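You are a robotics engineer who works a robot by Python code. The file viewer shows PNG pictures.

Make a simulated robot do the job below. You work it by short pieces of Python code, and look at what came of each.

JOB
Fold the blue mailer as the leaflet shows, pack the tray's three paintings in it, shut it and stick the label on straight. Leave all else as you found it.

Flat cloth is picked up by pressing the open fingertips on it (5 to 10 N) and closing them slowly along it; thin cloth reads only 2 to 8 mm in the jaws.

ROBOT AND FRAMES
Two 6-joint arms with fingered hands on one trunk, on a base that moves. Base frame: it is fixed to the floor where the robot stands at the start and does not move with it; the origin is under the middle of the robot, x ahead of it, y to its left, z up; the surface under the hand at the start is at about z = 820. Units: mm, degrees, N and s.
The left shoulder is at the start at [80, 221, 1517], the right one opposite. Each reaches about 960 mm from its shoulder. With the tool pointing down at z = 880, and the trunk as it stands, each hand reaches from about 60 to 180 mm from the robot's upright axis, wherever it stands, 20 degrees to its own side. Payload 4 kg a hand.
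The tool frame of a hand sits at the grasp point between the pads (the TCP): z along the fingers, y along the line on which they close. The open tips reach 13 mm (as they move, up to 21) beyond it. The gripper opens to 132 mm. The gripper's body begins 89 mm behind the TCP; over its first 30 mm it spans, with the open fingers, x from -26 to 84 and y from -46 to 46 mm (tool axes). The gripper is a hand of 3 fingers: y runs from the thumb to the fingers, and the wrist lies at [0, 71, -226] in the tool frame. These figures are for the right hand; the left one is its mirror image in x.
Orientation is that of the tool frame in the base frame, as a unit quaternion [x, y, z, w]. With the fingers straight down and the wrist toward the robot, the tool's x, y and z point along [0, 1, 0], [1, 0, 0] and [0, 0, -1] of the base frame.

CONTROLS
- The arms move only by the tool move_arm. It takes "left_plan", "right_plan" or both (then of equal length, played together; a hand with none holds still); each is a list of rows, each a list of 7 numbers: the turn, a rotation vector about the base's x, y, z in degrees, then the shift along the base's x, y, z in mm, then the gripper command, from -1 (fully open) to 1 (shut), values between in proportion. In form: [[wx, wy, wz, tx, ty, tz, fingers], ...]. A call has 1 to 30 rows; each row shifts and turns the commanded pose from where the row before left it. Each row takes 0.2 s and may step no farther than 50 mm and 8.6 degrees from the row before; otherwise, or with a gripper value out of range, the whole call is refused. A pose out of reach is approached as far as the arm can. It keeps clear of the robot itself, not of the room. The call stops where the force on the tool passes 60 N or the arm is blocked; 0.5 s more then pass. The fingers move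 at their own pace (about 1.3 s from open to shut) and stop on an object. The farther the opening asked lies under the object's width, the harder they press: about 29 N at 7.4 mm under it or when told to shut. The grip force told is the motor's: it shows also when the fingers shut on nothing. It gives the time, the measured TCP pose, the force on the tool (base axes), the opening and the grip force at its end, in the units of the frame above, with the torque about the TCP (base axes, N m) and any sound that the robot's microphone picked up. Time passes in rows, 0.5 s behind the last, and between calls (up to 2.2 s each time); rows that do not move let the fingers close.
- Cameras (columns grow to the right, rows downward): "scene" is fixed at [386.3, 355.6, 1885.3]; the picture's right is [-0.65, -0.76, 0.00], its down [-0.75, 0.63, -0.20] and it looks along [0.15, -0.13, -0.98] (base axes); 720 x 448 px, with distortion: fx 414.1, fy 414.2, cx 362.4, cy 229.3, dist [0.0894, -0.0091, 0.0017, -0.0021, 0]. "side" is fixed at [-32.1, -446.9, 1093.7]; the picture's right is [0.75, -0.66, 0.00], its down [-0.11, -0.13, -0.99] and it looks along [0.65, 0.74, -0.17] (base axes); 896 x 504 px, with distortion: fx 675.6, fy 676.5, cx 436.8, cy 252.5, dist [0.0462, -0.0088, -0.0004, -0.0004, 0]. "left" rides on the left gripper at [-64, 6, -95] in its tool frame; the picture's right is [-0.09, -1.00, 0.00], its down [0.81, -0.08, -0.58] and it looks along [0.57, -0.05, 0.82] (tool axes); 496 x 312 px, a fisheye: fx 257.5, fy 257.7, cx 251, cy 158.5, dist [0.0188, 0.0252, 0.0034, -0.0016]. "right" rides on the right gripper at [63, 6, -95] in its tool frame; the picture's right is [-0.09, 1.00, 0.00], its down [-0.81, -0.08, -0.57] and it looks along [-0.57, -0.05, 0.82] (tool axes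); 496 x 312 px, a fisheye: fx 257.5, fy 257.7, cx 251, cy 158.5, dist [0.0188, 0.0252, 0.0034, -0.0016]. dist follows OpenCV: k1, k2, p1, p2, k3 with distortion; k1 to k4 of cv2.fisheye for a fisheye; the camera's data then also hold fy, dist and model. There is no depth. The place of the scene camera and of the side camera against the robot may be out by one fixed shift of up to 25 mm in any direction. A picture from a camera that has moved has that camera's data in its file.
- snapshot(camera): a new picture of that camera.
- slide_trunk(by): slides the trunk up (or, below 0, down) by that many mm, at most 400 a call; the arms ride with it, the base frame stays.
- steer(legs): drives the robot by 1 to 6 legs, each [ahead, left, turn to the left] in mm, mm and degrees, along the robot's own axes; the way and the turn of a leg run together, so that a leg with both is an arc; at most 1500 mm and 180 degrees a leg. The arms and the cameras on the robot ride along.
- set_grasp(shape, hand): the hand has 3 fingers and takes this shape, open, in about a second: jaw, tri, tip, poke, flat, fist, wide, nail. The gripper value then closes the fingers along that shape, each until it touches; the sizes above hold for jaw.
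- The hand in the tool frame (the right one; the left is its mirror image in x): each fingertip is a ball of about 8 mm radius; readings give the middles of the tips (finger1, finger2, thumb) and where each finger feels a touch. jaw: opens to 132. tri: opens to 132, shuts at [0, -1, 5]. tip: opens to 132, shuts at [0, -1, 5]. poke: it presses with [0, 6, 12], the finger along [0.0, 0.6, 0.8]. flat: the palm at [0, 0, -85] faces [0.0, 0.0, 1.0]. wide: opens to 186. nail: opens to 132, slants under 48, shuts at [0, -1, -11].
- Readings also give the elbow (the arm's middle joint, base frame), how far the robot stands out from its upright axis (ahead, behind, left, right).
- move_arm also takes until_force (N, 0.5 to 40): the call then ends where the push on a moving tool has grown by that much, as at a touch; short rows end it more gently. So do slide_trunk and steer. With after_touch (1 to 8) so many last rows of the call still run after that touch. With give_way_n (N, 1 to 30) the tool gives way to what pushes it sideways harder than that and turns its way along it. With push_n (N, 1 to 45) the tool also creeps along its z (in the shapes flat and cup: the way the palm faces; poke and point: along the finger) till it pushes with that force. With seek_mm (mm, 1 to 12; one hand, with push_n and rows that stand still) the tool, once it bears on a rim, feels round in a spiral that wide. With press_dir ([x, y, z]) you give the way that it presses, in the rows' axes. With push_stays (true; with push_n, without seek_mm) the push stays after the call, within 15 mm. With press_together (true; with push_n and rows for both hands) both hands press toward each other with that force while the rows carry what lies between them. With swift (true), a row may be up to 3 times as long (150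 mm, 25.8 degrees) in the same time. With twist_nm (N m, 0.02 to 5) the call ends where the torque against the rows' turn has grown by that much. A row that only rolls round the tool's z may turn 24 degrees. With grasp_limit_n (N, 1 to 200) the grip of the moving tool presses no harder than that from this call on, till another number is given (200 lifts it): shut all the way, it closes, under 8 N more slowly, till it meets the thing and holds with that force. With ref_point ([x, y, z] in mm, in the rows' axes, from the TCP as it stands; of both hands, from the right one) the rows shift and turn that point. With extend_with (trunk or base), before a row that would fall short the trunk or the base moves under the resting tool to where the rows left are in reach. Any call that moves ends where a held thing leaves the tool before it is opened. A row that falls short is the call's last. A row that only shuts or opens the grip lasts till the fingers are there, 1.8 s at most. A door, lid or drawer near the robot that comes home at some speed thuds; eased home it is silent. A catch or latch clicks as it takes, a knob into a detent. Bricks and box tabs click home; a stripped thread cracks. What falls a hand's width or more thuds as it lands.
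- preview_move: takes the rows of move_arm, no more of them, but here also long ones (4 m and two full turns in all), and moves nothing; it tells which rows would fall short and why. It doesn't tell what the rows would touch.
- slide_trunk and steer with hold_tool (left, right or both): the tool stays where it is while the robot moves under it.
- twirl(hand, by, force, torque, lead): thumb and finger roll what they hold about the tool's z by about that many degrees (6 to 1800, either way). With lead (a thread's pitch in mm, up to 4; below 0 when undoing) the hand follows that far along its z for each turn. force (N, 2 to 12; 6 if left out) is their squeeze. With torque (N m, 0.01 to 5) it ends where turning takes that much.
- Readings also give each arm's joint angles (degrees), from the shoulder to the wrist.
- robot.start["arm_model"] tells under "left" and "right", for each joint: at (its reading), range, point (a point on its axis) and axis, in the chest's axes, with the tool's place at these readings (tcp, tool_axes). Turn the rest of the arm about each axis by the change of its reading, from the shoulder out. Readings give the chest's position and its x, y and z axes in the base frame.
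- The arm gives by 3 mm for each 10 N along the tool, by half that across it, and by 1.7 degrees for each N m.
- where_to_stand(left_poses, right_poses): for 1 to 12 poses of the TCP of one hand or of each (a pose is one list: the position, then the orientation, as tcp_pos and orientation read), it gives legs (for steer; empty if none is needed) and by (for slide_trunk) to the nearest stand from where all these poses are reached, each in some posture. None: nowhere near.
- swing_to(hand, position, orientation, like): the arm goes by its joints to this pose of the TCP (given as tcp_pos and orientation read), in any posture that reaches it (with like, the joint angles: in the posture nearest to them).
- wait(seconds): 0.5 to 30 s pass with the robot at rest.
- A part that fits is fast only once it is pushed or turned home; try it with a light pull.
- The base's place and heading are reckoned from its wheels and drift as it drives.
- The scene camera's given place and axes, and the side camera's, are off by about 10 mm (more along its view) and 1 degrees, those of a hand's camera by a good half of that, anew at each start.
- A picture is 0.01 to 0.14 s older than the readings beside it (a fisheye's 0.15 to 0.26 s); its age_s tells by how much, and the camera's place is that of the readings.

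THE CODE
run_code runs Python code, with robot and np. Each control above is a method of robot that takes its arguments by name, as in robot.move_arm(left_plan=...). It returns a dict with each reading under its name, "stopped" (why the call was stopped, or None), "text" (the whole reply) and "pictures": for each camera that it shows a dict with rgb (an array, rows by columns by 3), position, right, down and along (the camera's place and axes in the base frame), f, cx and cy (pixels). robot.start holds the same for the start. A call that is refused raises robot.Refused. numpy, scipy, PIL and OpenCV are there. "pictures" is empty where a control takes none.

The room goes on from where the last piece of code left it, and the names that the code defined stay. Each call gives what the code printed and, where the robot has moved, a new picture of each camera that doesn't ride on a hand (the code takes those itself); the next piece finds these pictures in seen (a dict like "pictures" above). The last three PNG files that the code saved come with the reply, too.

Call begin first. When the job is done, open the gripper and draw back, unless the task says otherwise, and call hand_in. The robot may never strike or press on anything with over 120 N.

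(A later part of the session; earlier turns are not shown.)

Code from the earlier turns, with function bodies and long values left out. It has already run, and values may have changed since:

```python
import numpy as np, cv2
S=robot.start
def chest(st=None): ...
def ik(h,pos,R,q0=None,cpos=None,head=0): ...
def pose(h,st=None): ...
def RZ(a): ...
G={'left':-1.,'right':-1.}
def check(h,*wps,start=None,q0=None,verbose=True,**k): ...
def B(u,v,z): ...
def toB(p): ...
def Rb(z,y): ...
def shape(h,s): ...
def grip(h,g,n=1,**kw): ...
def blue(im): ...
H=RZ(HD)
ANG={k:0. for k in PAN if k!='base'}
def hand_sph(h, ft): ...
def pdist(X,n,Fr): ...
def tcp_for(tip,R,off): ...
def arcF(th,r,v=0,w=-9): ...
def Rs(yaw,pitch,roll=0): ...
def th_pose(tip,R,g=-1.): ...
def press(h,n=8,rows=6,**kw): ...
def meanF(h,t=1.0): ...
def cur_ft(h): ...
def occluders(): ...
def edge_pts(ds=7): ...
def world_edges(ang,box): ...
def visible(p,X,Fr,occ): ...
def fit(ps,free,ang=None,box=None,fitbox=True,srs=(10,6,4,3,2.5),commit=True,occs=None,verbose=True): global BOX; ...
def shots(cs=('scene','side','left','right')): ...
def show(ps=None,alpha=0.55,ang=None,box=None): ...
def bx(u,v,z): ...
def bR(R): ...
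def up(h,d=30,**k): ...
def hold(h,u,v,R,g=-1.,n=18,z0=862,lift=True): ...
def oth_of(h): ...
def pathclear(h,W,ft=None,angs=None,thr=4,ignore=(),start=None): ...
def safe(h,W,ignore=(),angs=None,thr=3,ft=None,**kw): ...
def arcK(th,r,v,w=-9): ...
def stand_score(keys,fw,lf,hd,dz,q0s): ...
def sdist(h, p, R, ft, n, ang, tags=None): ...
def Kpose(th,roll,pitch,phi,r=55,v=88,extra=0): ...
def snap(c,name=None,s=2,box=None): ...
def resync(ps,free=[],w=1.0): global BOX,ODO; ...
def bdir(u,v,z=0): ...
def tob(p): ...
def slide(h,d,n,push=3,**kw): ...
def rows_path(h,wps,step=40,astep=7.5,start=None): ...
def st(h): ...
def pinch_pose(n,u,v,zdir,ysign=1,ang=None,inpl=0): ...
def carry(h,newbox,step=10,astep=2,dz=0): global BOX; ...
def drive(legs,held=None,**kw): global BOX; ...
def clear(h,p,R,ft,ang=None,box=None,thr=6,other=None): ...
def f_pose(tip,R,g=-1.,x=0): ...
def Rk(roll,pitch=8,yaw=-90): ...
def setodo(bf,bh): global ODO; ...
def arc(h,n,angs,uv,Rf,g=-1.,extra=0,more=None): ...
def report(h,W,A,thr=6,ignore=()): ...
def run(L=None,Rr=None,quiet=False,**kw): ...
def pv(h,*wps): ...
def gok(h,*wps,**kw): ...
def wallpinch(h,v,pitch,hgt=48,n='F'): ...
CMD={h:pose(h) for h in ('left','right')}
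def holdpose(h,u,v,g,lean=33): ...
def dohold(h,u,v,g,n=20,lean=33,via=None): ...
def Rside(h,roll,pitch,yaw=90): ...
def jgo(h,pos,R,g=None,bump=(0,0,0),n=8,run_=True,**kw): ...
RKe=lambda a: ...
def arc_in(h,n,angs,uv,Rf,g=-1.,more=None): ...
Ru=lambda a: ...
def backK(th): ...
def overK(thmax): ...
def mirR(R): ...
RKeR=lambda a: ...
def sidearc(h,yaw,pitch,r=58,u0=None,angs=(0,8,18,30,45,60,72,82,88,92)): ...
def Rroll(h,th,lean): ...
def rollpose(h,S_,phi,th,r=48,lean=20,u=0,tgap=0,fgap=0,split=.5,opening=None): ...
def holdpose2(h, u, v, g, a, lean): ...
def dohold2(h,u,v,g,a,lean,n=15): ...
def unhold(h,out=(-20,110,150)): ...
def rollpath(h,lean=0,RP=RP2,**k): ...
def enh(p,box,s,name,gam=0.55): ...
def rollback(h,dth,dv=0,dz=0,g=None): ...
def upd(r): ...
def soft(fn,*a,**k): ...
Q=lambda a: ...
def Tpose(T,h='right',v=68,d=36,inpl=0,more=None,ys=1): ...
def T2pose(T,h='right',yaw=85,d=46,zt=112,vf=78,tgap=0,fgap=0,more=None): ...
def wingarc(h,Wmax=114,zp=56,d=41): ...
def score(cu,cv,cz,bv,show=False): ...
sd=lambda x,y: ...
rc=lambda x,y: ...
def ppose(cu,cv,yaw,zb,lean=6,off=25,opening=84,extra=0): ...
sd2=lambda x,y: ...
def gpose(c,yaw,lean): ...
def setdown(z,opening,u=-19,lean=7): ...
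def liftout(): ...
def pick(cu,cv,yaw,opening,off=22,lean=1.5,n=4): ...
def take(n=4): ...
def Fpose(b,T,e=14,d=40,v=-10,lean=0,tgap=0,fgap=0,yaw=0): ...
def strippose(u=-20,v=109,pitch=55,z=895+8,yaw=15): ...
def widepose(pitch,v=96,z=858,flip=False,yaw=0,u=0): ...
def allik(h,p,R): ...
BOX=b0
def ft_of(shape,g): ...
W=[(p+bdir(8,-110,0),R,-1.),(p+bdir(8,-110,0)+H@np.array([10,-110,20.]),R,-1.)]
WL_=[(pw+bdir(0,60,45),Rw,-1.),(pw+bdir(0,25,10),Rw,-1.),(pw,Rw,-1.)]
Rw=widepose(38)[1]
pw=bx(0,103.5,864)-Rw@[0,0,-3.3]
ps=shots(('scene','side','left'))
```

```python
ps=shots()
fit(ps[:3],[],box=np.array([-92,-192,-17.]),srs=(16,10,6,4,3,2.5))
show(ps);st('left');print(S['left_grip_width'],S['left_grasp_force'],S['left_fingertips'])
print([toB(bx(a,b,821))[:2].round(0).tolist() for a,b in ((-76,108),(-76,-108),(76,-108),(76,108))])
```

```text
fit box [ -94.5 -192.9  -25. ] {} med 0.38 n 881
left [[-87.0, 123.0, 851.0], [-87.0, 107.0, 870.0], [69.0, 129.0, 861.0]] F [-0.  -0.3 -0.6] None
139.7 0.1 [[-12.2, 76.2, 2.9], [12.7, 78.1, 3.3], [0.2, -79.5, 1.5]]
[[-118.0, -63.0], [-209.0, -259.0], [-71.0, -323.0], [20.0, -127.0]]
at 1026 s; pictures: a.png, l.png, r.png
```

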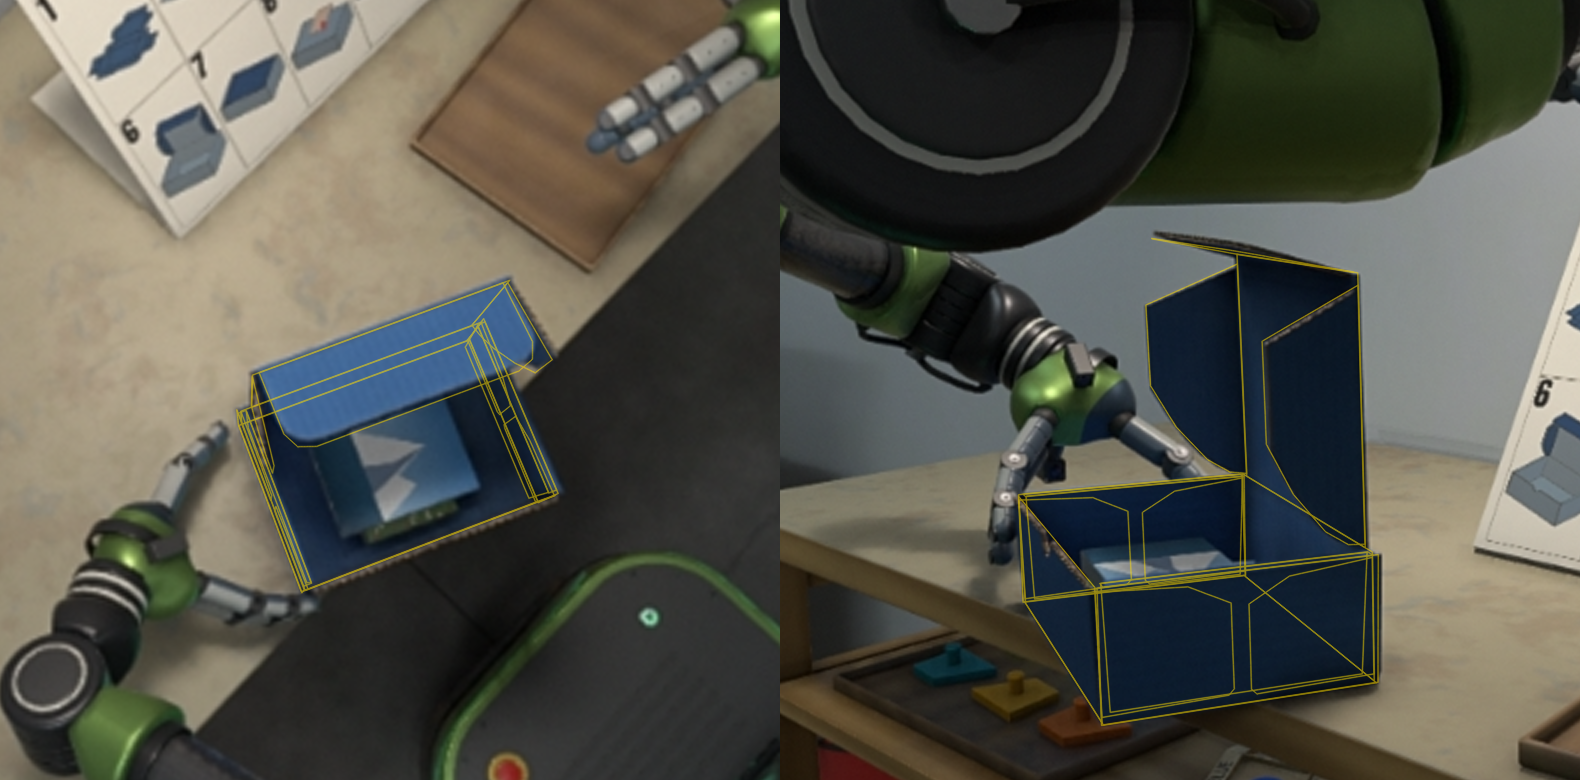

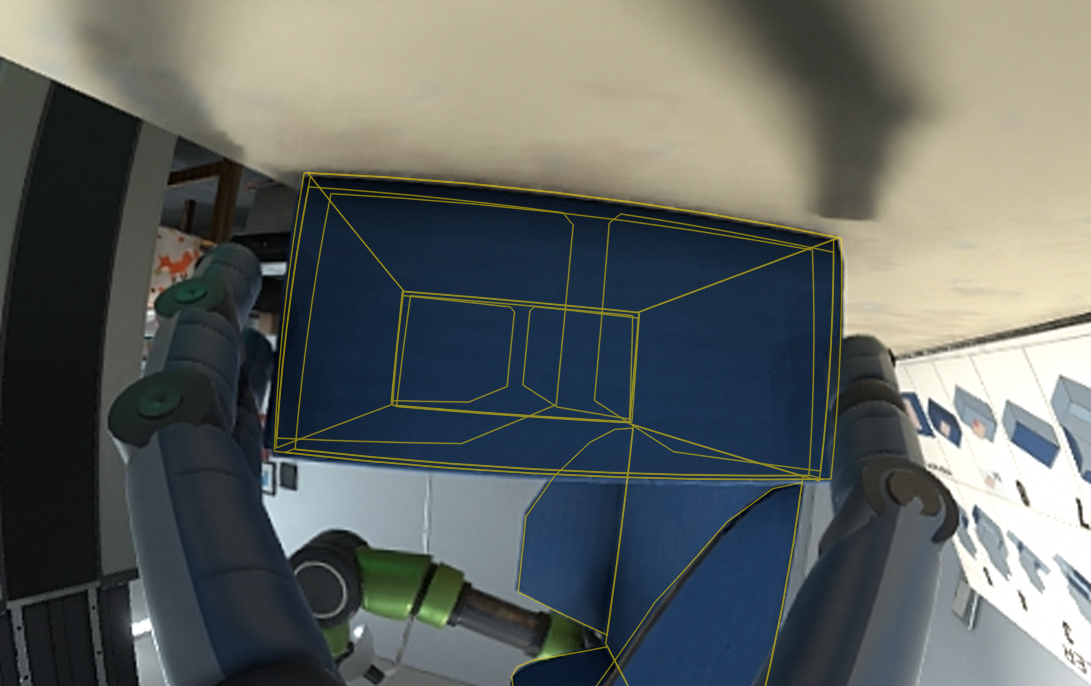

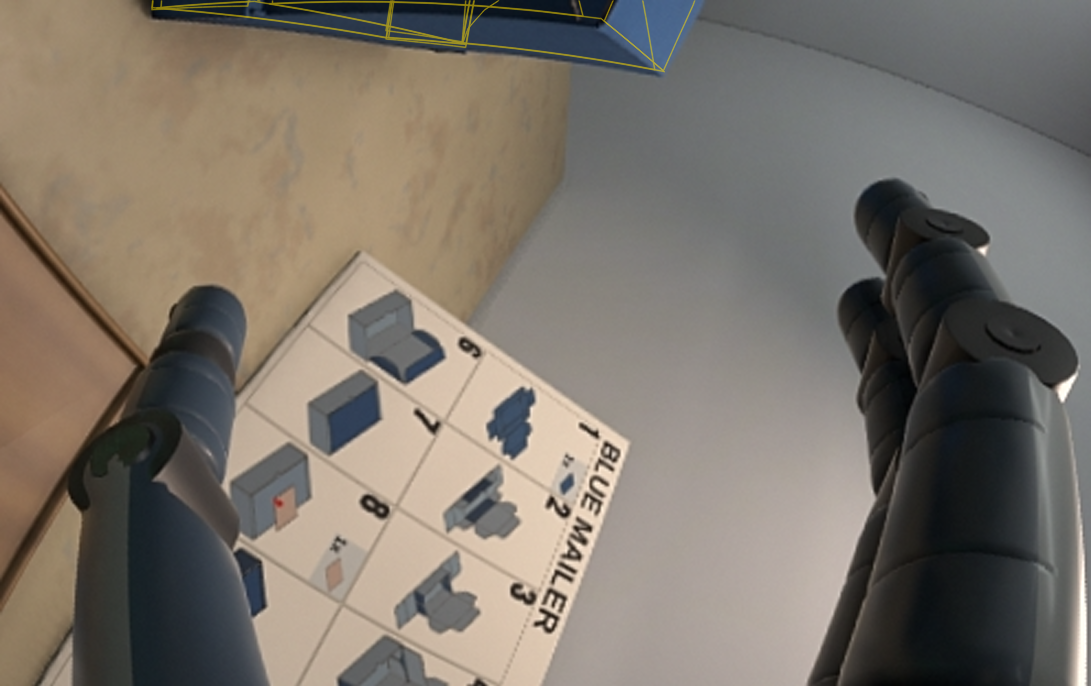

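```python
def stoppose(pitch=28,z=862,gap=0,v=0,side=1,g=-1.):
    # two-point stop on the front wall, closing line along v; side=+1: fingers on the left
    R=bR(Rb([np.cos(np.radians(pitch)),0,-np.sin(np.radians(pitch))],[0,side,0]))
    p=bx(-100,v,z);w=(1-g)*33
    T=[tob(p+R@np.array(q))[0] for q in ([12,w+8,5],[-12,w+8,5],[0,-w-9,4])]
    # turn slightly so that the leading finger and the thumb touch together
    a=np.degrees(np.arctan2(max(T[:2])-T[2],2*w+17))*side
    R=RZ(a)@R
    T=[tob(p+R@np.array(q))[0] for q in ([12,w+8,5],[-12,w+8,5],[0,-w-9,4])]
    return p+bdir(-78-8-gap-max(T),0),R,g
b0=BOX.copy()
for bb in (b0,np.array([-15,-210,0.]),np.array([10,-210,0.])):
    BOX=bb;print('BOX',bb)
    for pitch in (20,30,40):
        for side in (1,-1):
            print(' stop',pitch,side,allik('left',*stoppose(pitch,side=side)[:2]))
    if bb is not b0:
        for b,T,e,d in ((58,77,14,36),(58,110,14,40),(64,111,16,34),(72,108,16,27)):
            w,an,x=Fpose(b,T,e,d,v=30);print(' F',b,T,x,allik('left',w[0],w[1])[:2])
        for b,pi,ya in ((0,8,86),(30,16,82),(60,24,78)):
            W,A=arc('right','lid',[b],(149+125,-62),Rside('right',12,pi,ya));print(' B',b,allik('right',W[0][0],W[0][1])[:2])
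BOX=b0
print(S['left_joint angles'],S['right_joint angles'])
```

```text
BOX [ -94.5 -192.9  -25. ]
 stop 20 1 [[7, -23, 0, 85, 84, -67, -11], [7, -23, 0, 85, -96, 67, 169]]
 stop 20 -1 [[-39, -26, 0, 87, 87, 51, -168], [-39, -26, 0, 87, -93, -51, 12]]
 stop 30 1 [[4, -25, 0, 93, 74, -65, 6]]
 stop 30 -1 [[-37, -27, 0, 95, 101, 49, 171], [-37, -27, 0, 95, -79, -49, -9]]
 stop 40 1 [[1, -24, 0, 99, 64, -66, 24], [1, -24, 0, 99, -116, 66, -156]]
 stop 40 -1 [[-35, -26, 0, 100, 115, 52, 150], [-35, -26, 0, 100, -65, -52, -30]]
BOX [ -15. -210.    0.]
 stop 20 1 [[-32, -16, 0, 80, 143, -13, -42], [-32, -16, 0, 80, -37, 13, 138]]
 stop 20 -1 [[-52, -3, 0, 68, -75, -85, 11], [-52, -3, 0, 68, 105, 85, -169]]
 stop 30 1 [[-30, -16, 0, 87, 70, -11, 37], [-30, -16, 0, 87, -110, 11, -143]]
 stop 30 -1 [[-49, -5, 0, 77, -68, -84, -3]]
 stop 40 1 [[-28, -16, 0, 92, 40, -22, 72], [-28, -16, 0, 93, -140, 22, -108]]
 stop 40 -1 [[-47, -4, 0, 82, 119, 85, 163], [-47, -4, 0, 82, -61, -85, -17]]
 F 58 77 [-62.  30. 966.  35.  66.] []
 F 58 110 [-56.  30. 956.  33.  40.] [[-26, -4, 0, 107, -4, -94, 25]]
 F 64 111 [-60.  30. 945.  29.  39.] [[-26, -5, 0, 106, -5, -91, 26]]
 F 72 108 [-66.  30. 930.  24.  39.] [[-27, -6, 0, 105, -5, -88, 26]]
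 B 0 [[1, 25, 0, 75, -138, 87, 91], [1, 25, 0, 75, 42, -86, -89]]
 B 30 [[-2, 12, 0, 95, -147, 89, 102], [-2, 12, 0, 95, 33, -89, -78]]
 B 60 [[-7, 3, 0, 103, -157, 86, 109], [-7, 3, 0, 103, 23, -86, -71]]
BOX [  10. -210.    0.]
 stop 20 1 [[-29, -13, 0, 78, 131, -14, -32], [-29, -13, 0, 78, -49, 14, 148]]
 stop 20 -1 [[-48, 0, 0, 66, -77, -82, 11], [-48, 0, 0, 66, 103, 82, -169]]
 stop 30 1 [[-27, -13, 0, 85, 70, -14, 35], [-27, -13, 0, 85, -110, 14, -145]]
 stop 30 -1 [[-46, -2, 0, 74, -69, -81, -4]]
 stop 40 1 [[-25, -12, 0, 90, 43, -24, 69], [-25, -12, 0, 90, -137, 24, -111]]
 stop 40 -1 [[-44, -2, 0, 80, 119, 82, 161], [-44, -2, 0, 80, -61, -82, -19]]
 F 58 77 [-62.  30. 966.  35.  66.] []
 F 58 110 [-56.  30. 956.  33.  40.] [[-24, -1, 0, 104, -4, -93, 24]]
 F 64 111 [-60.  30. 945.  29.  39.] [[-24, -2, 0, 103, -4, -91, 24]]
 F 72 108 [-66.  30. 930.  24.  39.] [[-25, -3, 0, 101, -4, -88, 25]]
 B 0 [[1, 29, 0, 68, -138, 85, 89], [1, 29, 0, 68, 42, -84, -91]]
 B 30 [[-2, 16, 0, 90, -147, 88, 101], [-2, 16, 0, 90, 33, -88, -79]]
 B 60 [[-7, 7, 0, 99, -157, 85, 108], [-7, 7, 0, 99, 23, -85, -72]]
[16.7, 22.3, 0.0, 45.9, 66.1, -72.0, 137.7] [19.8, 6.9, 0.0, 102.5, 32.3, -100.4, -93.6]
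at 1026 s; pictures: none, as the robot has not moved
```

```python
CMD['left']=pose('left');p,R=pose('left')
W=[(p+bdir(-3,30,12),R,G['left']),(p+bdir(-20,75,70),R,G['left'])]
safe('left',W,step=10,thr=2,ft=ft_of('wide',G['left']))
shape('left','jaw');grip('left',-1.,1,grasp_limit_n=200)
ws=stoppose(32,858,gap=45);ws=(ws[0]+[0,0,25],ws[1],ws[2])
print(allik('left',ws[0],ws[1]))
W=jgo('left',ws[0],ws[1],g=-1.,bump=(-45,10,10),run_=False)
print(pathclear('left',W,thr=25),pv('left',*W));check('left',*W)
print([tob(w[0]).round(0).tolist() for w in W])
```

```text
[[12, -31, 0, 102, 70, -72, 8], [12, -31, 0, 102, -110, 72, -172]]
{'table:f3': (16.0, 1), 'SL:t3': (-9.0, 2), 'eFL:t3': (-8.0, 2), 'ML:t3': (4.0, 2), 'IL:t3': (-8.0, 3), 'table:f2': (21.0, 2), 'eFL:t2': (-9.0, 3), 'SL:t2': (-9.0, 3), 'ML:t2': (-5.0, 3), 'IL:t2': (-10.0, 3), 'F:t1': (-0.0, 3), 'F:t2': (-9.0, 3), 'F:t3': (-9.0, 3), 'eFL:t1': (1.0, 3), 'SL:t1': (-2.0, 3), 'ML:t1': (0.0, 3), 'IL:t1': (5.0, 3), 'base:t3': (21.0, 3), 'table:t3': (23.0, 3)} left hand would fall short: row 7, 8 (row 7: the arm would meet the robot's body; short by 19.0 mm and 9.0 degrees; another posture of the arm reaches the last pose; with extend_with the robot looks for a place from which the rows are in reach)
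left fingertips at the last pose, as now bent (base frame): [[321.0, 288.0, 891.0], [309.0, 292.0, 870.0], [270.0, 148.0, 880.0]]
left maxerr 0.0 at 15/16 min [ 12. -31.  59.  63. -85.   8.] max [ 25.  20. 102.  70. -72. 137.] end [ 12. -31. 102.  70. -72.   8.] jump 9.0
[[-61.0, 174.0, 888.0], [-90.0, 154.0, 857.0], [-112.0, 135.0, 835.0], [-127.0, 114.0, 824.0], [-135.0, 90.0, 824.0], [-138.0, 63.0, 834.0], [-138.0, 33.0, 854.0], [-138.0, -0.0, 883.0]]
at 1030 s; pictures: scene, side
```

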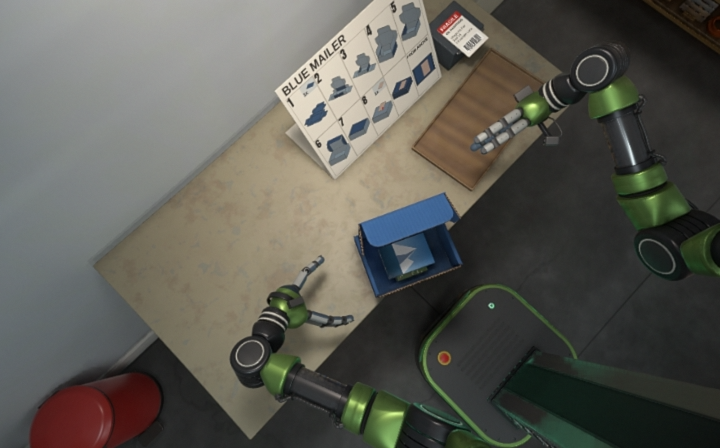

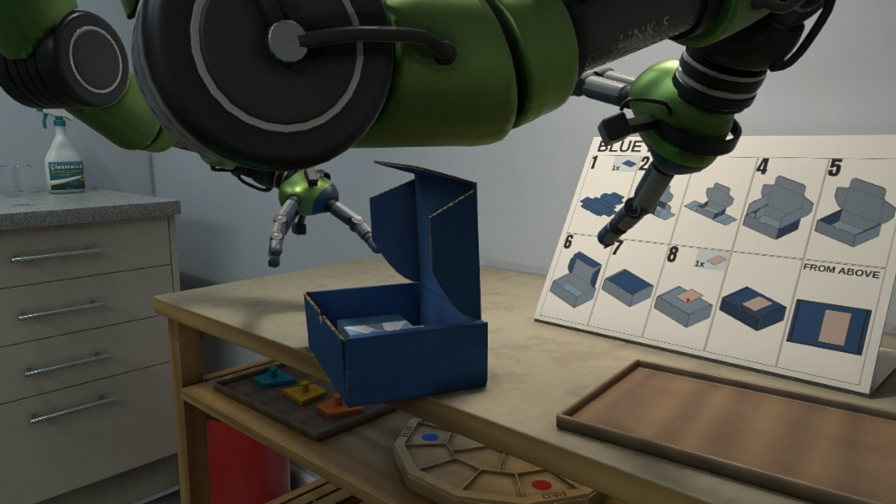

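```python
print(S['trunk travel left (down, up)'],S['robot x, y, heading'])
c0=chest()[0]
for pitch in (25,32,42):
  for gap in (0,15,30):
    ws=stoppose(pitch,858,gap=gap)
    W=jgo('left',ws[0],ws[1],g=-1.,bump=(0,30,90),run_=False)
    t=pv('left',*W)
    out=[]
    for d in ([0,0,0],[0,0,80],[-70,0,0],[-70,0,40]):
        q,e=ik('left',ws[0],ws[1],[4,-25,0,93,74,-65,6],cpos=c0+H@np.array(d,float),head=S['robot x, y, heading'][2]);out.append(np.round(q[[0,1,3]]).tolist())
    print(pitch,gap,(t or '')[:90],out)
```

```text
[-750.0, 90.0] [-78.2, 78.3, 4.7]
25 0  [[6.0, -24.0, 88.0], [6.0, -15.0, 66.0], [4.0, -14.0, 82.0], [4.0, -11.0, 71.0]]
25 15  [[8.0, -26.0, 89.0], [8.0, -17.0, 67.0], [6.0, -16.0, 83.0], [6.0, -12.0, 72.0]]
25 30  [[11.0, -27.0, 90.0], [11.0, -19.0, 68.0], [8.0, -18.0, 84.0], [8.0, -14.0, 74.0]]
32 0  [[3.0, -24.0, 93.0], [3.0, -17.0, 72.0], [3.0, -15.0, 86.0], [3.0, -11.0, 76.0]]
32 15  [[6.0, -26.0, 94.0], [6.0, -19.0, 74.0], [4.0, -16.0, 88.0], [4.0, -13.0, 78.0]]
32 30  [[9.0, -28.0, 95.0], [8.0, -20.0, 75.0], [6.0, -18.0, 89.0], [6.0, -15.0, 79.0]]
42 0  [[0.0, -23.0, 99.0], [0.0, -18.0, 79.0], [0.0, -13.0, 91.0], [0.0, -11.0, 82.0]]
42 15  [[2.0, -25.0, 100.0], [2.0, -19.0, 81.0], [2.0, -15.0, 93.0], [2.0, -13.0, 83.0]]
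42 30  [[4.0, -27.0, 101.0], [4.0, -21.0, 82.0], [3.0, -17.0, 94.0], [3.0, -15.0, 85.0]]
at 1030 s; pictures: scene, side
```

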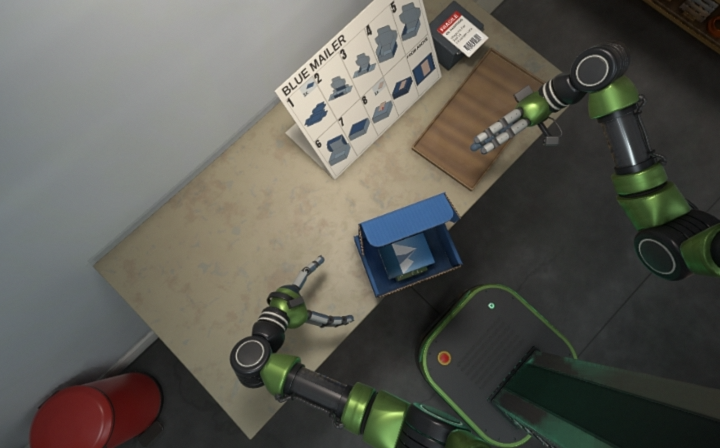

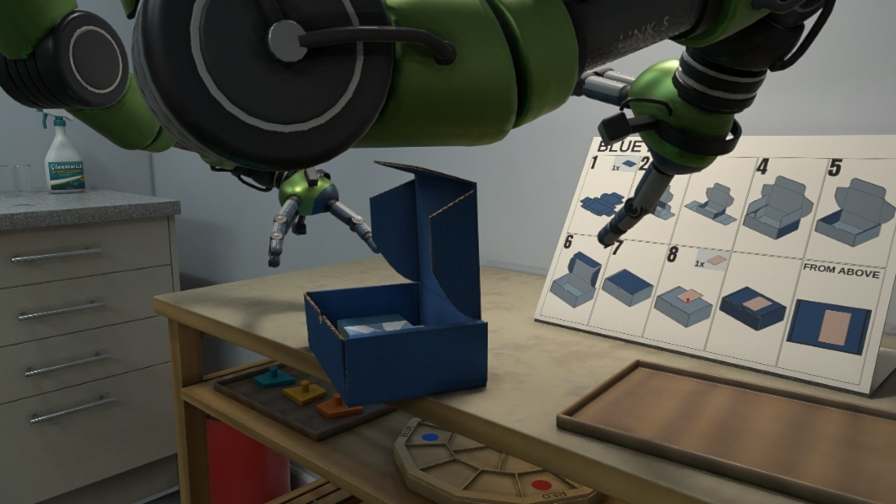

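```python
r=upd(robot.slide_trunk(by=50))
for h in ('left','right'): CMD[h]=pose(h)
ws=stoppose(32,858,gap=28);w1=(ws[0]+[0,0,50],ws[1],-1.)
W=jgo('left',w1[0],w1[1],g=-1.,bump=(-30,25,70),run_=False)+[ws]
print(pathclear('left',W,thr=25),pv('left',*W));check('left',*W)
print([tob(w[0]).round(0).tolist() for w in W])
```

```text
{'WL:t3': (24.0, 2), 'F:t3': (23.0, 6)} None
left maxerr 0.0 at 13/18 min [  8. -28.  61.  63. -87.  -2.] max [ 24.  21.  97.  76. -66. 138.] end [  8. -23.  83.  76. -66.  -2.] jump 10.0
[[-51.0, 180.0, 961.0], [-71.0, 164.0, 948.0], [-86.0, 147.0, 937.0], [-97.0, 126.0, 928.0], [-104.0, 102.0, 920.0], [-109.0, 72.0, 912.0], [-114.0, 38.0, 908.0], [-121.0, -0.0, 908.0], [-121.0, -0.0, 858.0]]
at 1031 s; pictures: scene, side
```

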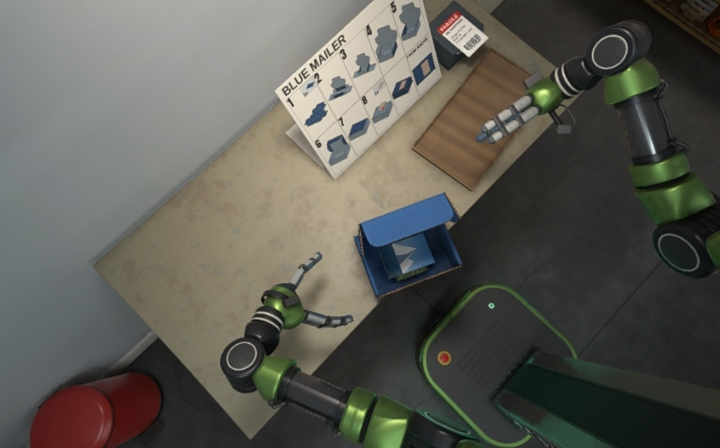

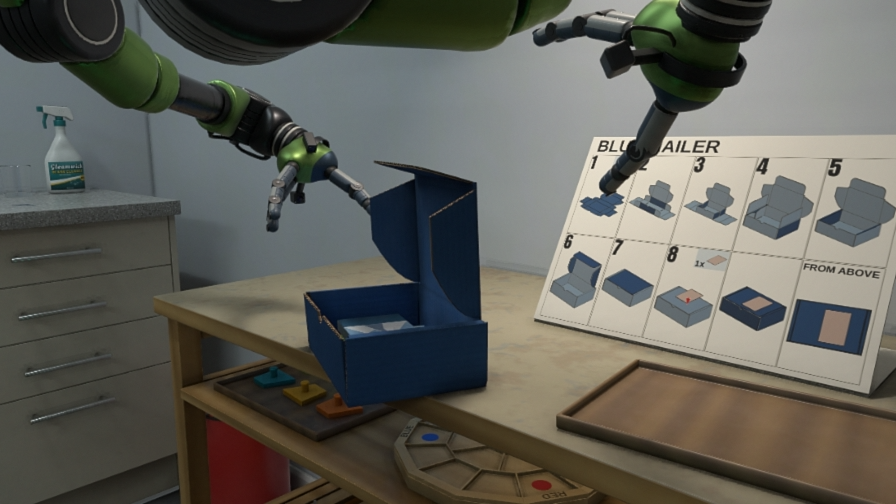

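```python
safe('left',W,step=15,astep=5,thr=12);st('left')
ps=shots()
fit(ps,['F'])
show(ps);st('left')
```

```text
left [[-116.0, 75.0, 867.0], [-127.0, 74.0, 847.0], [-115.0, -75.0, 858.0]] F [ 0.2 -0.5 -0.9] None
fit box [ -94.  -193.6  -25.1] {'F': 84.8} med 0.65 n 1001
left [[-116.0, 75.0, 867.0], [-128.0, 74.0, 847.0], [-116.0, -75.0, 858.0]] F [ 0.2 -0.5 -0.9] None
at 1040 s; pictures: scene, side, a.png, l.png, r.png
```

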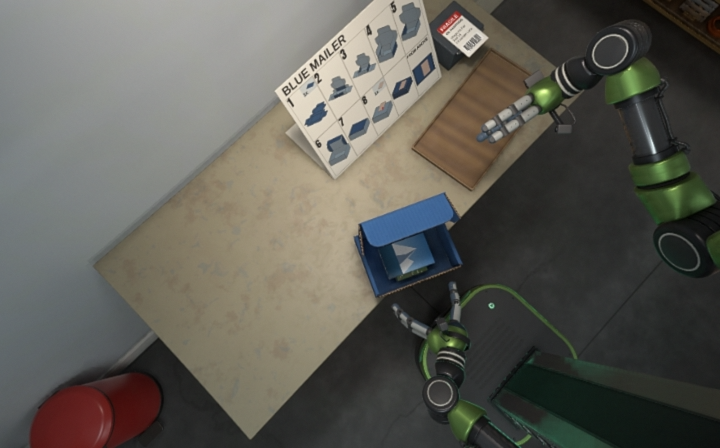

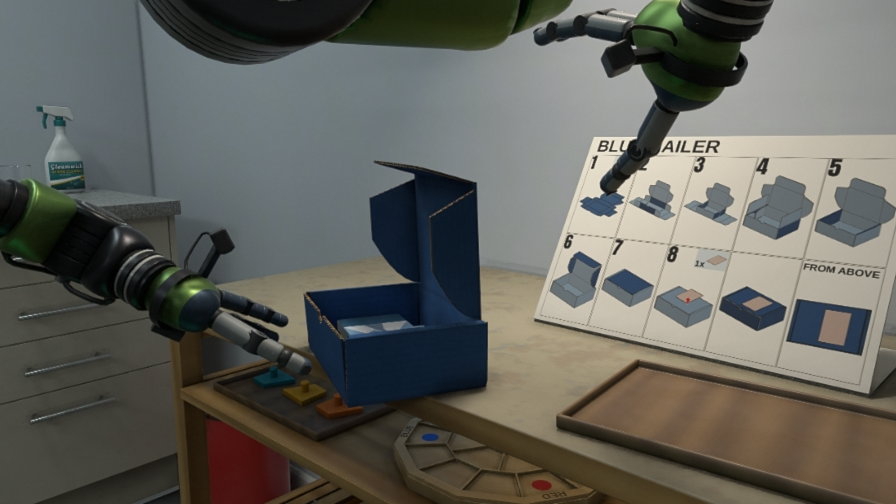

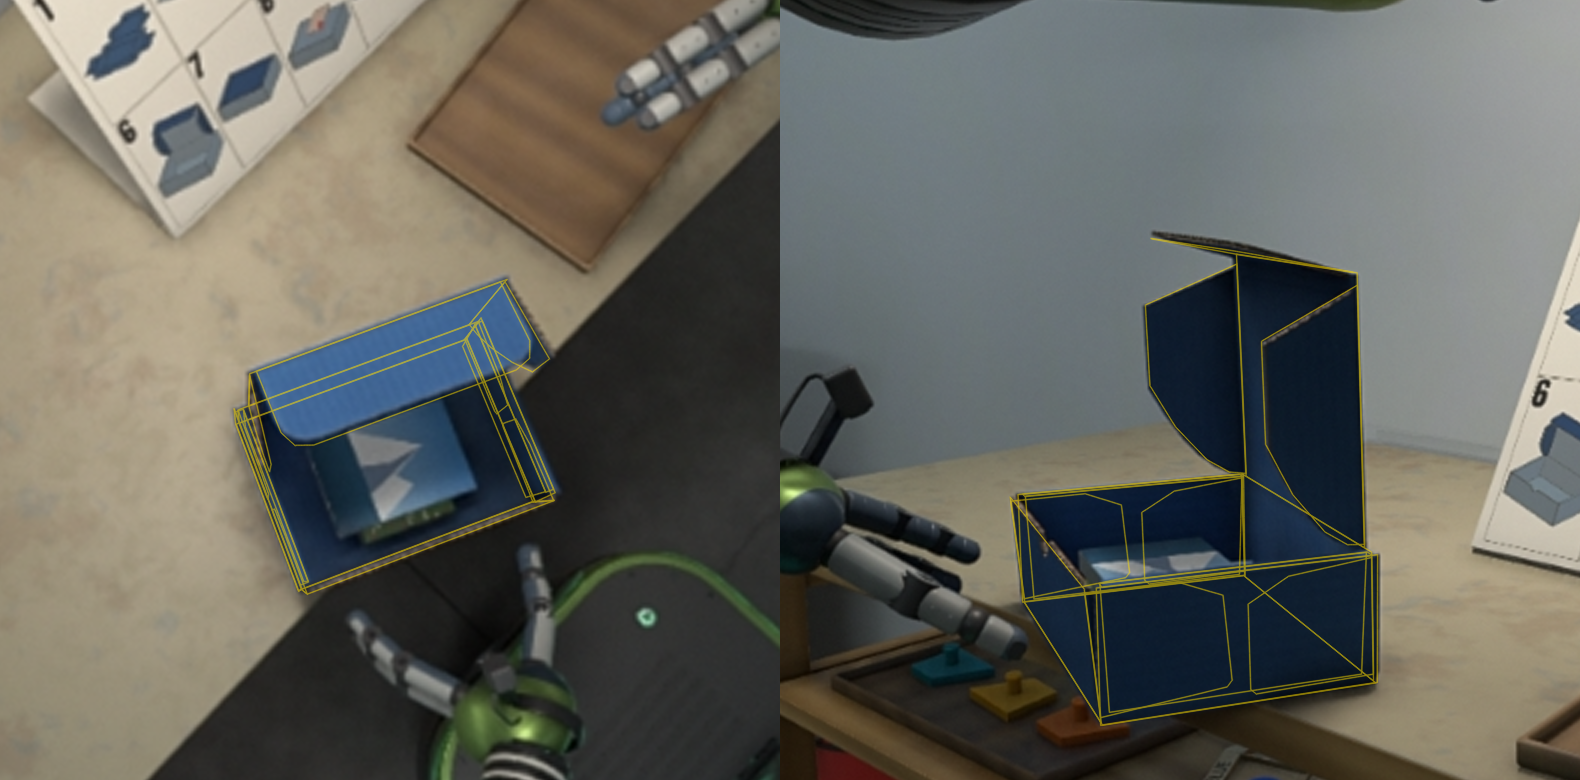

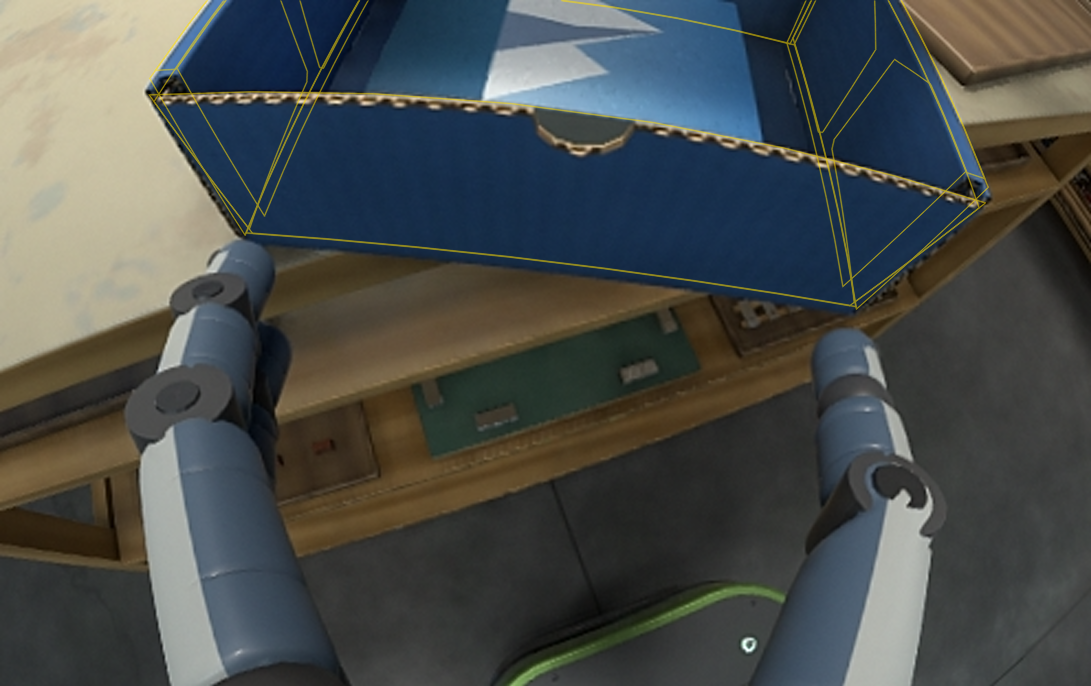

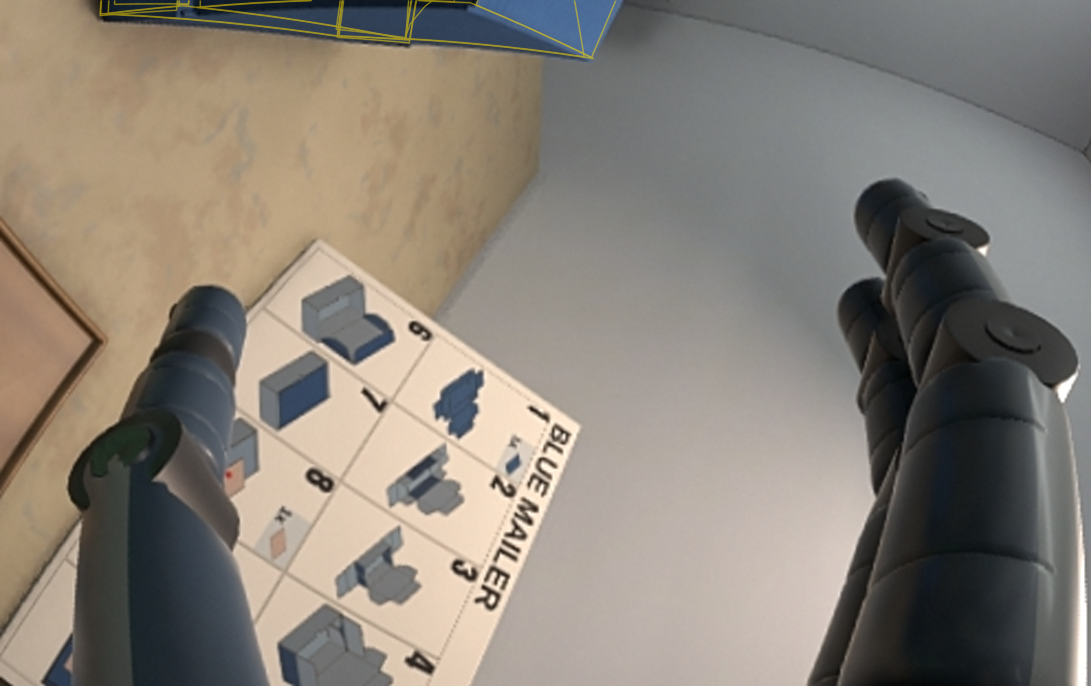

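```python
ANG['F']=88.5
ws=stoppose(32,858,gap=0)
gok('left',ws,step=6,quiet=True);st('left')
def pusharc(dist,dyaw,side=0,n=8,h='left'):
    global BOX
    p,R=CMD[h];b=BOX.copy();W=[]
    for i in range(n):
        b[2]+=dyaw/n/2;d=RZ(b[2])@np.array([dist/n,side/n,0]);b[:2]+=d[:2];b[2]+=dyaw/n/2
        Rr=RZ(b[2]-BOX[2]);W.append((B(b[0],b[1],0)+Rr@(p-B(BOX[0],BOX[1],0)),Rr@R,G[h]))
    gok(h,*W,step=6,astep=2,quiet=True);BOX=b;print('expected',b.round(1))
pusharc(35,12,3)
st('left')
ps=shots(('scene','side','left'));fit(ps,[]);st('left')
```

```text
left [[-86.0, 74.0, 865.0], [-98.0, 73.0, 845.0], [-86.0, -76.0, 855.0]] F [-0.1  0.6  0.2] [[-16.2, 74.3, 10.7], None, [-4.8, -75.9, 10.7]]
expected [ -60.  -202.2  -13.1]
left [[-86.0, 74.0, 866.0], [-98.0, 72.0, 846.0], [-85.0, -76.0, 855.0]] F [-0.8 -0.2 -0.9] [None, None, [-4.5, -75.9, 10.8]]
fit box [ -58.1 -206.2  -13.5] {} med 0.52 n 912
left [[-89.0, 76.0, 866.0], [-101.0, 75.0, 846.0], [-87.0, -73.0, 855.0]] F [-0.8 -0.2 -0.9] [None, None, [-4.5, -75.9, 10.8]]
at 1044 s; pictures: scene, side
```

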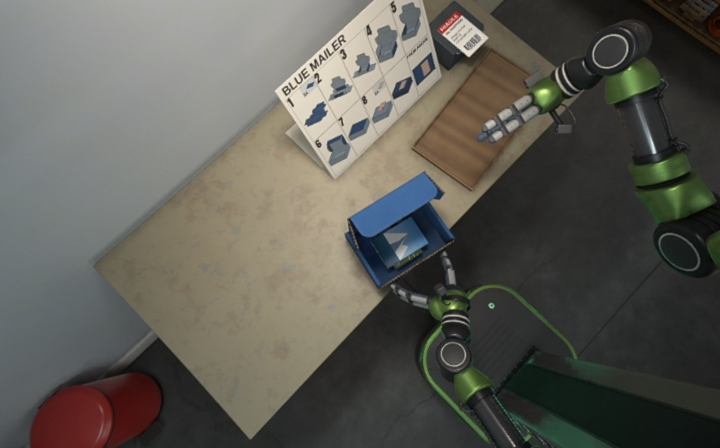

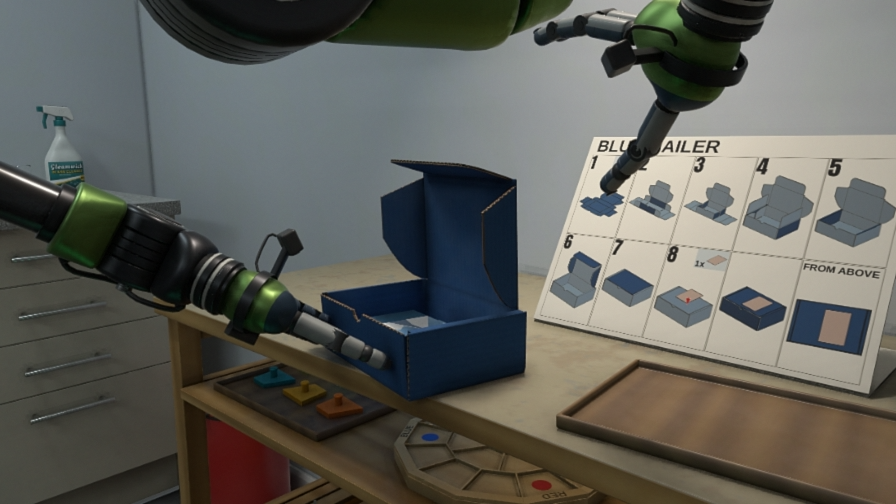

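```python
pusharc(48,11,5,n=12)
st('left');print(S['left_joint angles'])
ps=shots();fit(ps,['lid','WL','WR']);st('left');show(ps)
print([toB(bx(a,b,821))[:2].round(0).tolist() for a,b in ((-76,108),(-76,-108),(76,-108),(76,108))])
```

```text
expected [  -9.9 -207.9   -2.5]
left [[-90.0, 77.0, 864.0], [-101.0, 76.0, 844.0], [-89.0, -73.0, 855.0]] F [-0.9 -0.7 -0.6] [None, None, [-4.8, -75.8, 10.5]]
[-26.3, -11.7, 0.0, 73.5, 100.2, -16.6, 3.7]
fit box [ -12.8 -210.2   -2.3] {'lid': -1.7, 'WL': 80.1, 'WR': 75.8} med 0.54 n 1137
left [[-87.0, 80.0, 864.0], [-98.0, 79.0, 844.0], [-87.0, -70.0, 855.0]] F [-0.9 -0.7 -0.6] [None, None, [-4.8, -75.8, 10.5]]
[[-84.0, -99.0], [-93.0, -315.0], [59.0, -321.0], [68.0, -105.0]]
at 1047 s; pictures: scene, side, a.png, l.png, r.png
```

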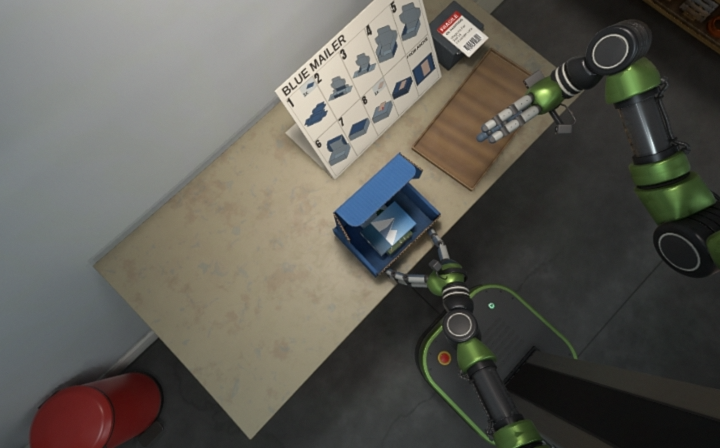

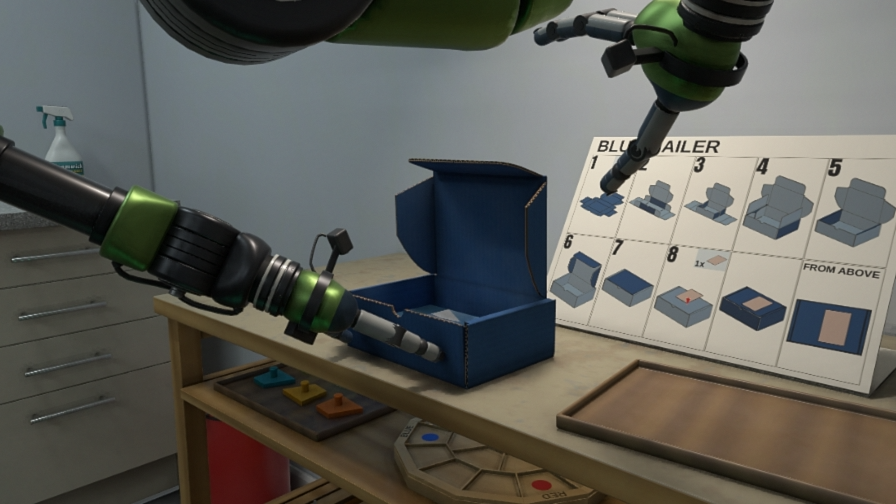

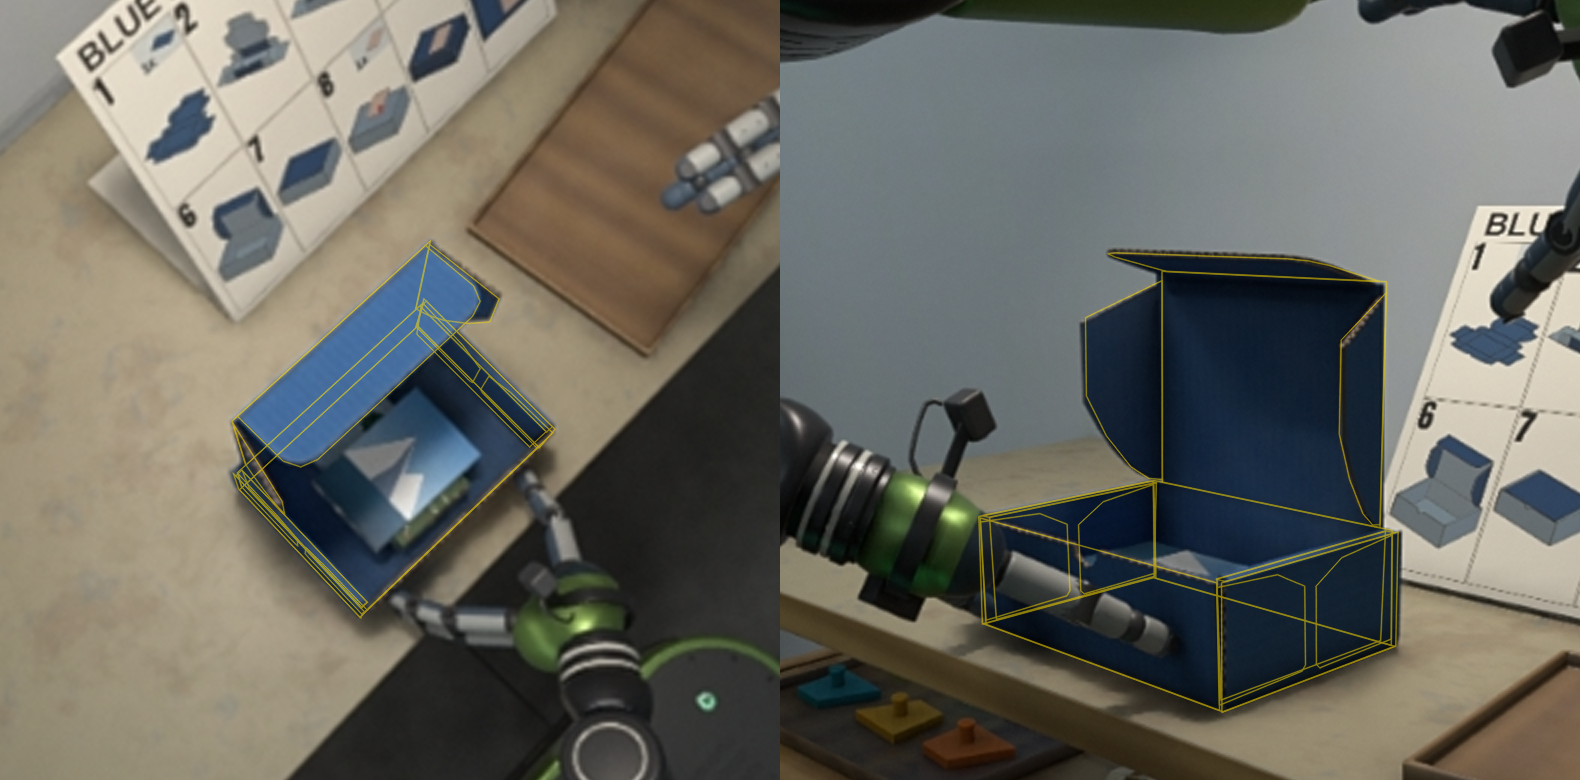

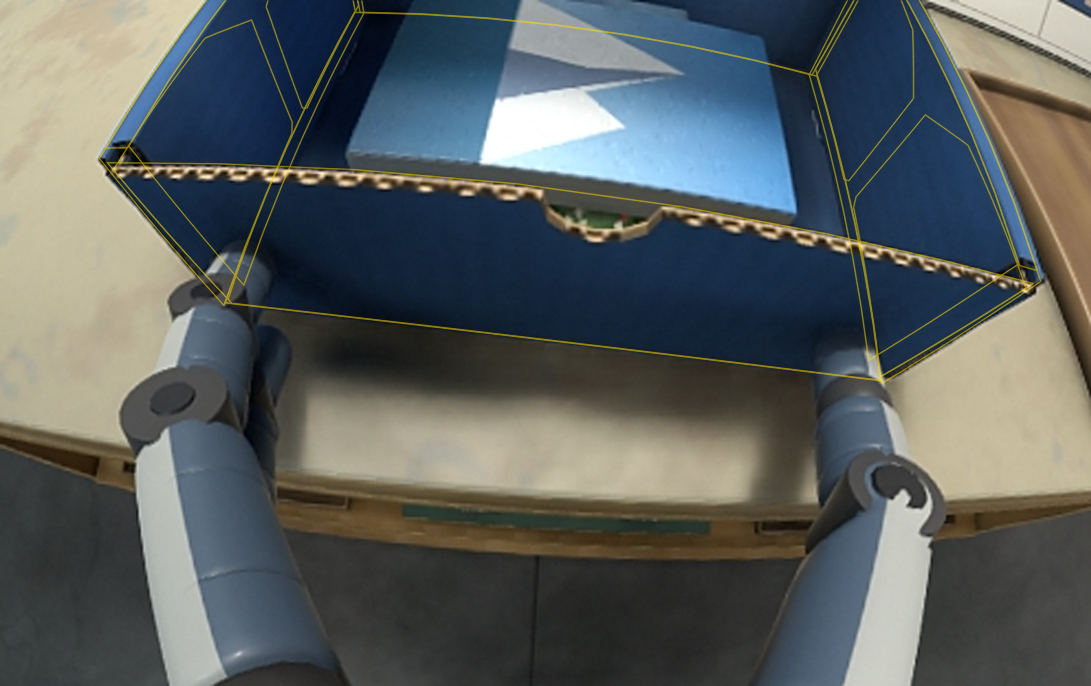

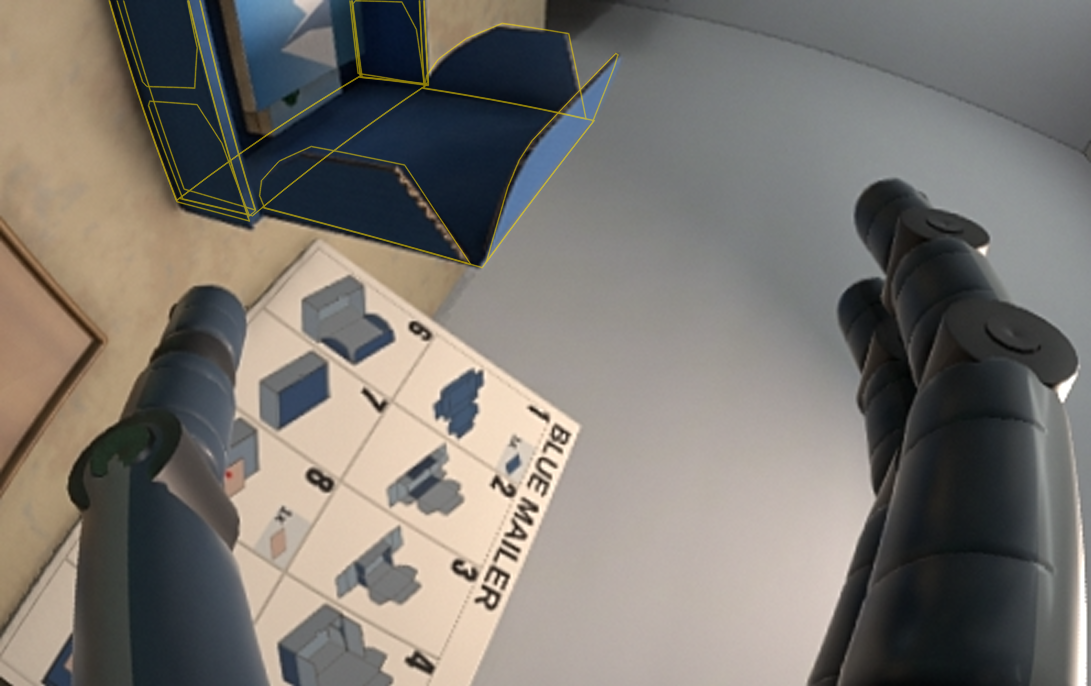

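```python
ANG['lid']=-1
RB=lambda b: Rside('right',12,8+16*b/60,86-8*b/60)
angs=[-1,5,10,15,20,25,30,35,40,45,50,55,58,61]
WB,AB=arc('right','lid',angs,(149+122,-60),RB)
report('right',WB,AB,thr=8)
w0=WB[0]
Wa=[(w0[0]+bdir(25,-130,25),w0[1],-1.),(w0[0]+bdir(20,0,0),w0[1],-1.)]
print(pathclear('right',Wa,thr=20),pv('right',*Wa,*WB));check('right',*Wa,*WB)
```

```text
{'lid': -1} {'lid:t1': 3.0, 'lid:t2': -3.0, 'lid:t3': -0.0, 'T:t2': 5.0, 'WR:t1': 3.0, 'WR:t2': -3.0, 'WR:t3': 5.0}
{'lid': 5} {'lid:t1': 3.0, 'lid:t2': -3.0, 'lid:t3': 0.0, 'T:t2': 4.0, 'WR:t1': 3.0, 'WR:t2': -3.0, 'WR:t3': 6.0}
{'lid': 10} {'lid:t1': 2.0, 'lid:t2': -3.0, 'lid:t3': -0.0, 'T:t1': 7.0, 'T:t2': 3.0, 'WR:t1': 3.0, 'WR:t2': -3.0, 'WR:t3': 6.0}
{'lid': 15} {'lid:t1': 2.0, 'lid:t2': -2.0, 'lid:t3': 0.0, 'T:t1': 7.0, 'T:t2': 2.0, 'WR:t1': 3.0, 'WR:t2': -2.0, 'WR:t3': 6.0}
{'lid': 20} {'lid:t1': 2.0, 'lid:t2': -2.0, 'lid:t3': -0.0, 'T:t1': 7.0, 'T:t2': 2.0, 'T:t3': 8.0, 'WR:t1': 3.0, 'WR:t2': -2.0, 'WR:t3': 6.0}
{'lid': 25} {'lid:t1': 3.0, 'lid:t2': -1.0, 'lid:t3': 0.0, 'T:t1': 7.0, 'T:t2': 2.0, 'T:t3': 7.0, 'WR:t1': 4.0, 'WR:t2': -1.0, 'WR:t3': 7.0}
{'lid': 30} {'lid:t1': 4.0, 'lid:t2': 0.0, 'lid:t3': 0.0, 'T:t1': 7.0, 'T:t2': 3.0, 'T:t3': 8.0, 'WR:t1': 6.0, 'WR:t2': 1.0, 'WR:t3': 8.0}
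{'lid': 35} {'lid:t1': 6.0, 'lid:t2': 1.0, 'lid:t3': -0.0, 'T:t2': 4.0, 'WR:t1': 8.0, 'WR:t2': 3.0}
{'lid': 40} {'lid:t1': 8.0, 'lid:t2': 3.0, 'lid:t3': 0.0, 'T:t2': 6.0, 'WR:t2': 5.0}
{'lid': 45} {'lid:t2': 4.0, 'lid:t3': -0.0, 'T:t2': 7.0, 'WR:t2': 7.0}
{'lid': 50} {'lid:t2': 6.0, 'lid:t3': -0.0}
{'lid': 55} {'lid:t2': 7.0, 'lid:t3': -0.0}
{'lid': 58} {'lid:t2': 8.0, 'lid:t3': -0.0}
{'lid': 61} {'lid:t3': 0.0}
{'lid:t2': (17.0, 1), 'WR:t2': (17.0, 1), 'lid:t1': (17.0, 1), 'lid:t3': (20.0, 1), 'T:t2': (20.0, 1), 'WR:t1': (17.0, 1)} None
right maxerr 0.0 at 8/22 min [  -8.    2.   60.   22.  -98. -103.] max [ 18.  31.  96.  44. -76. -71.] end [ -8.   2.  96.  22. -76. -71.] jump 14.0
at 1047 s; pictures: scene, side
```

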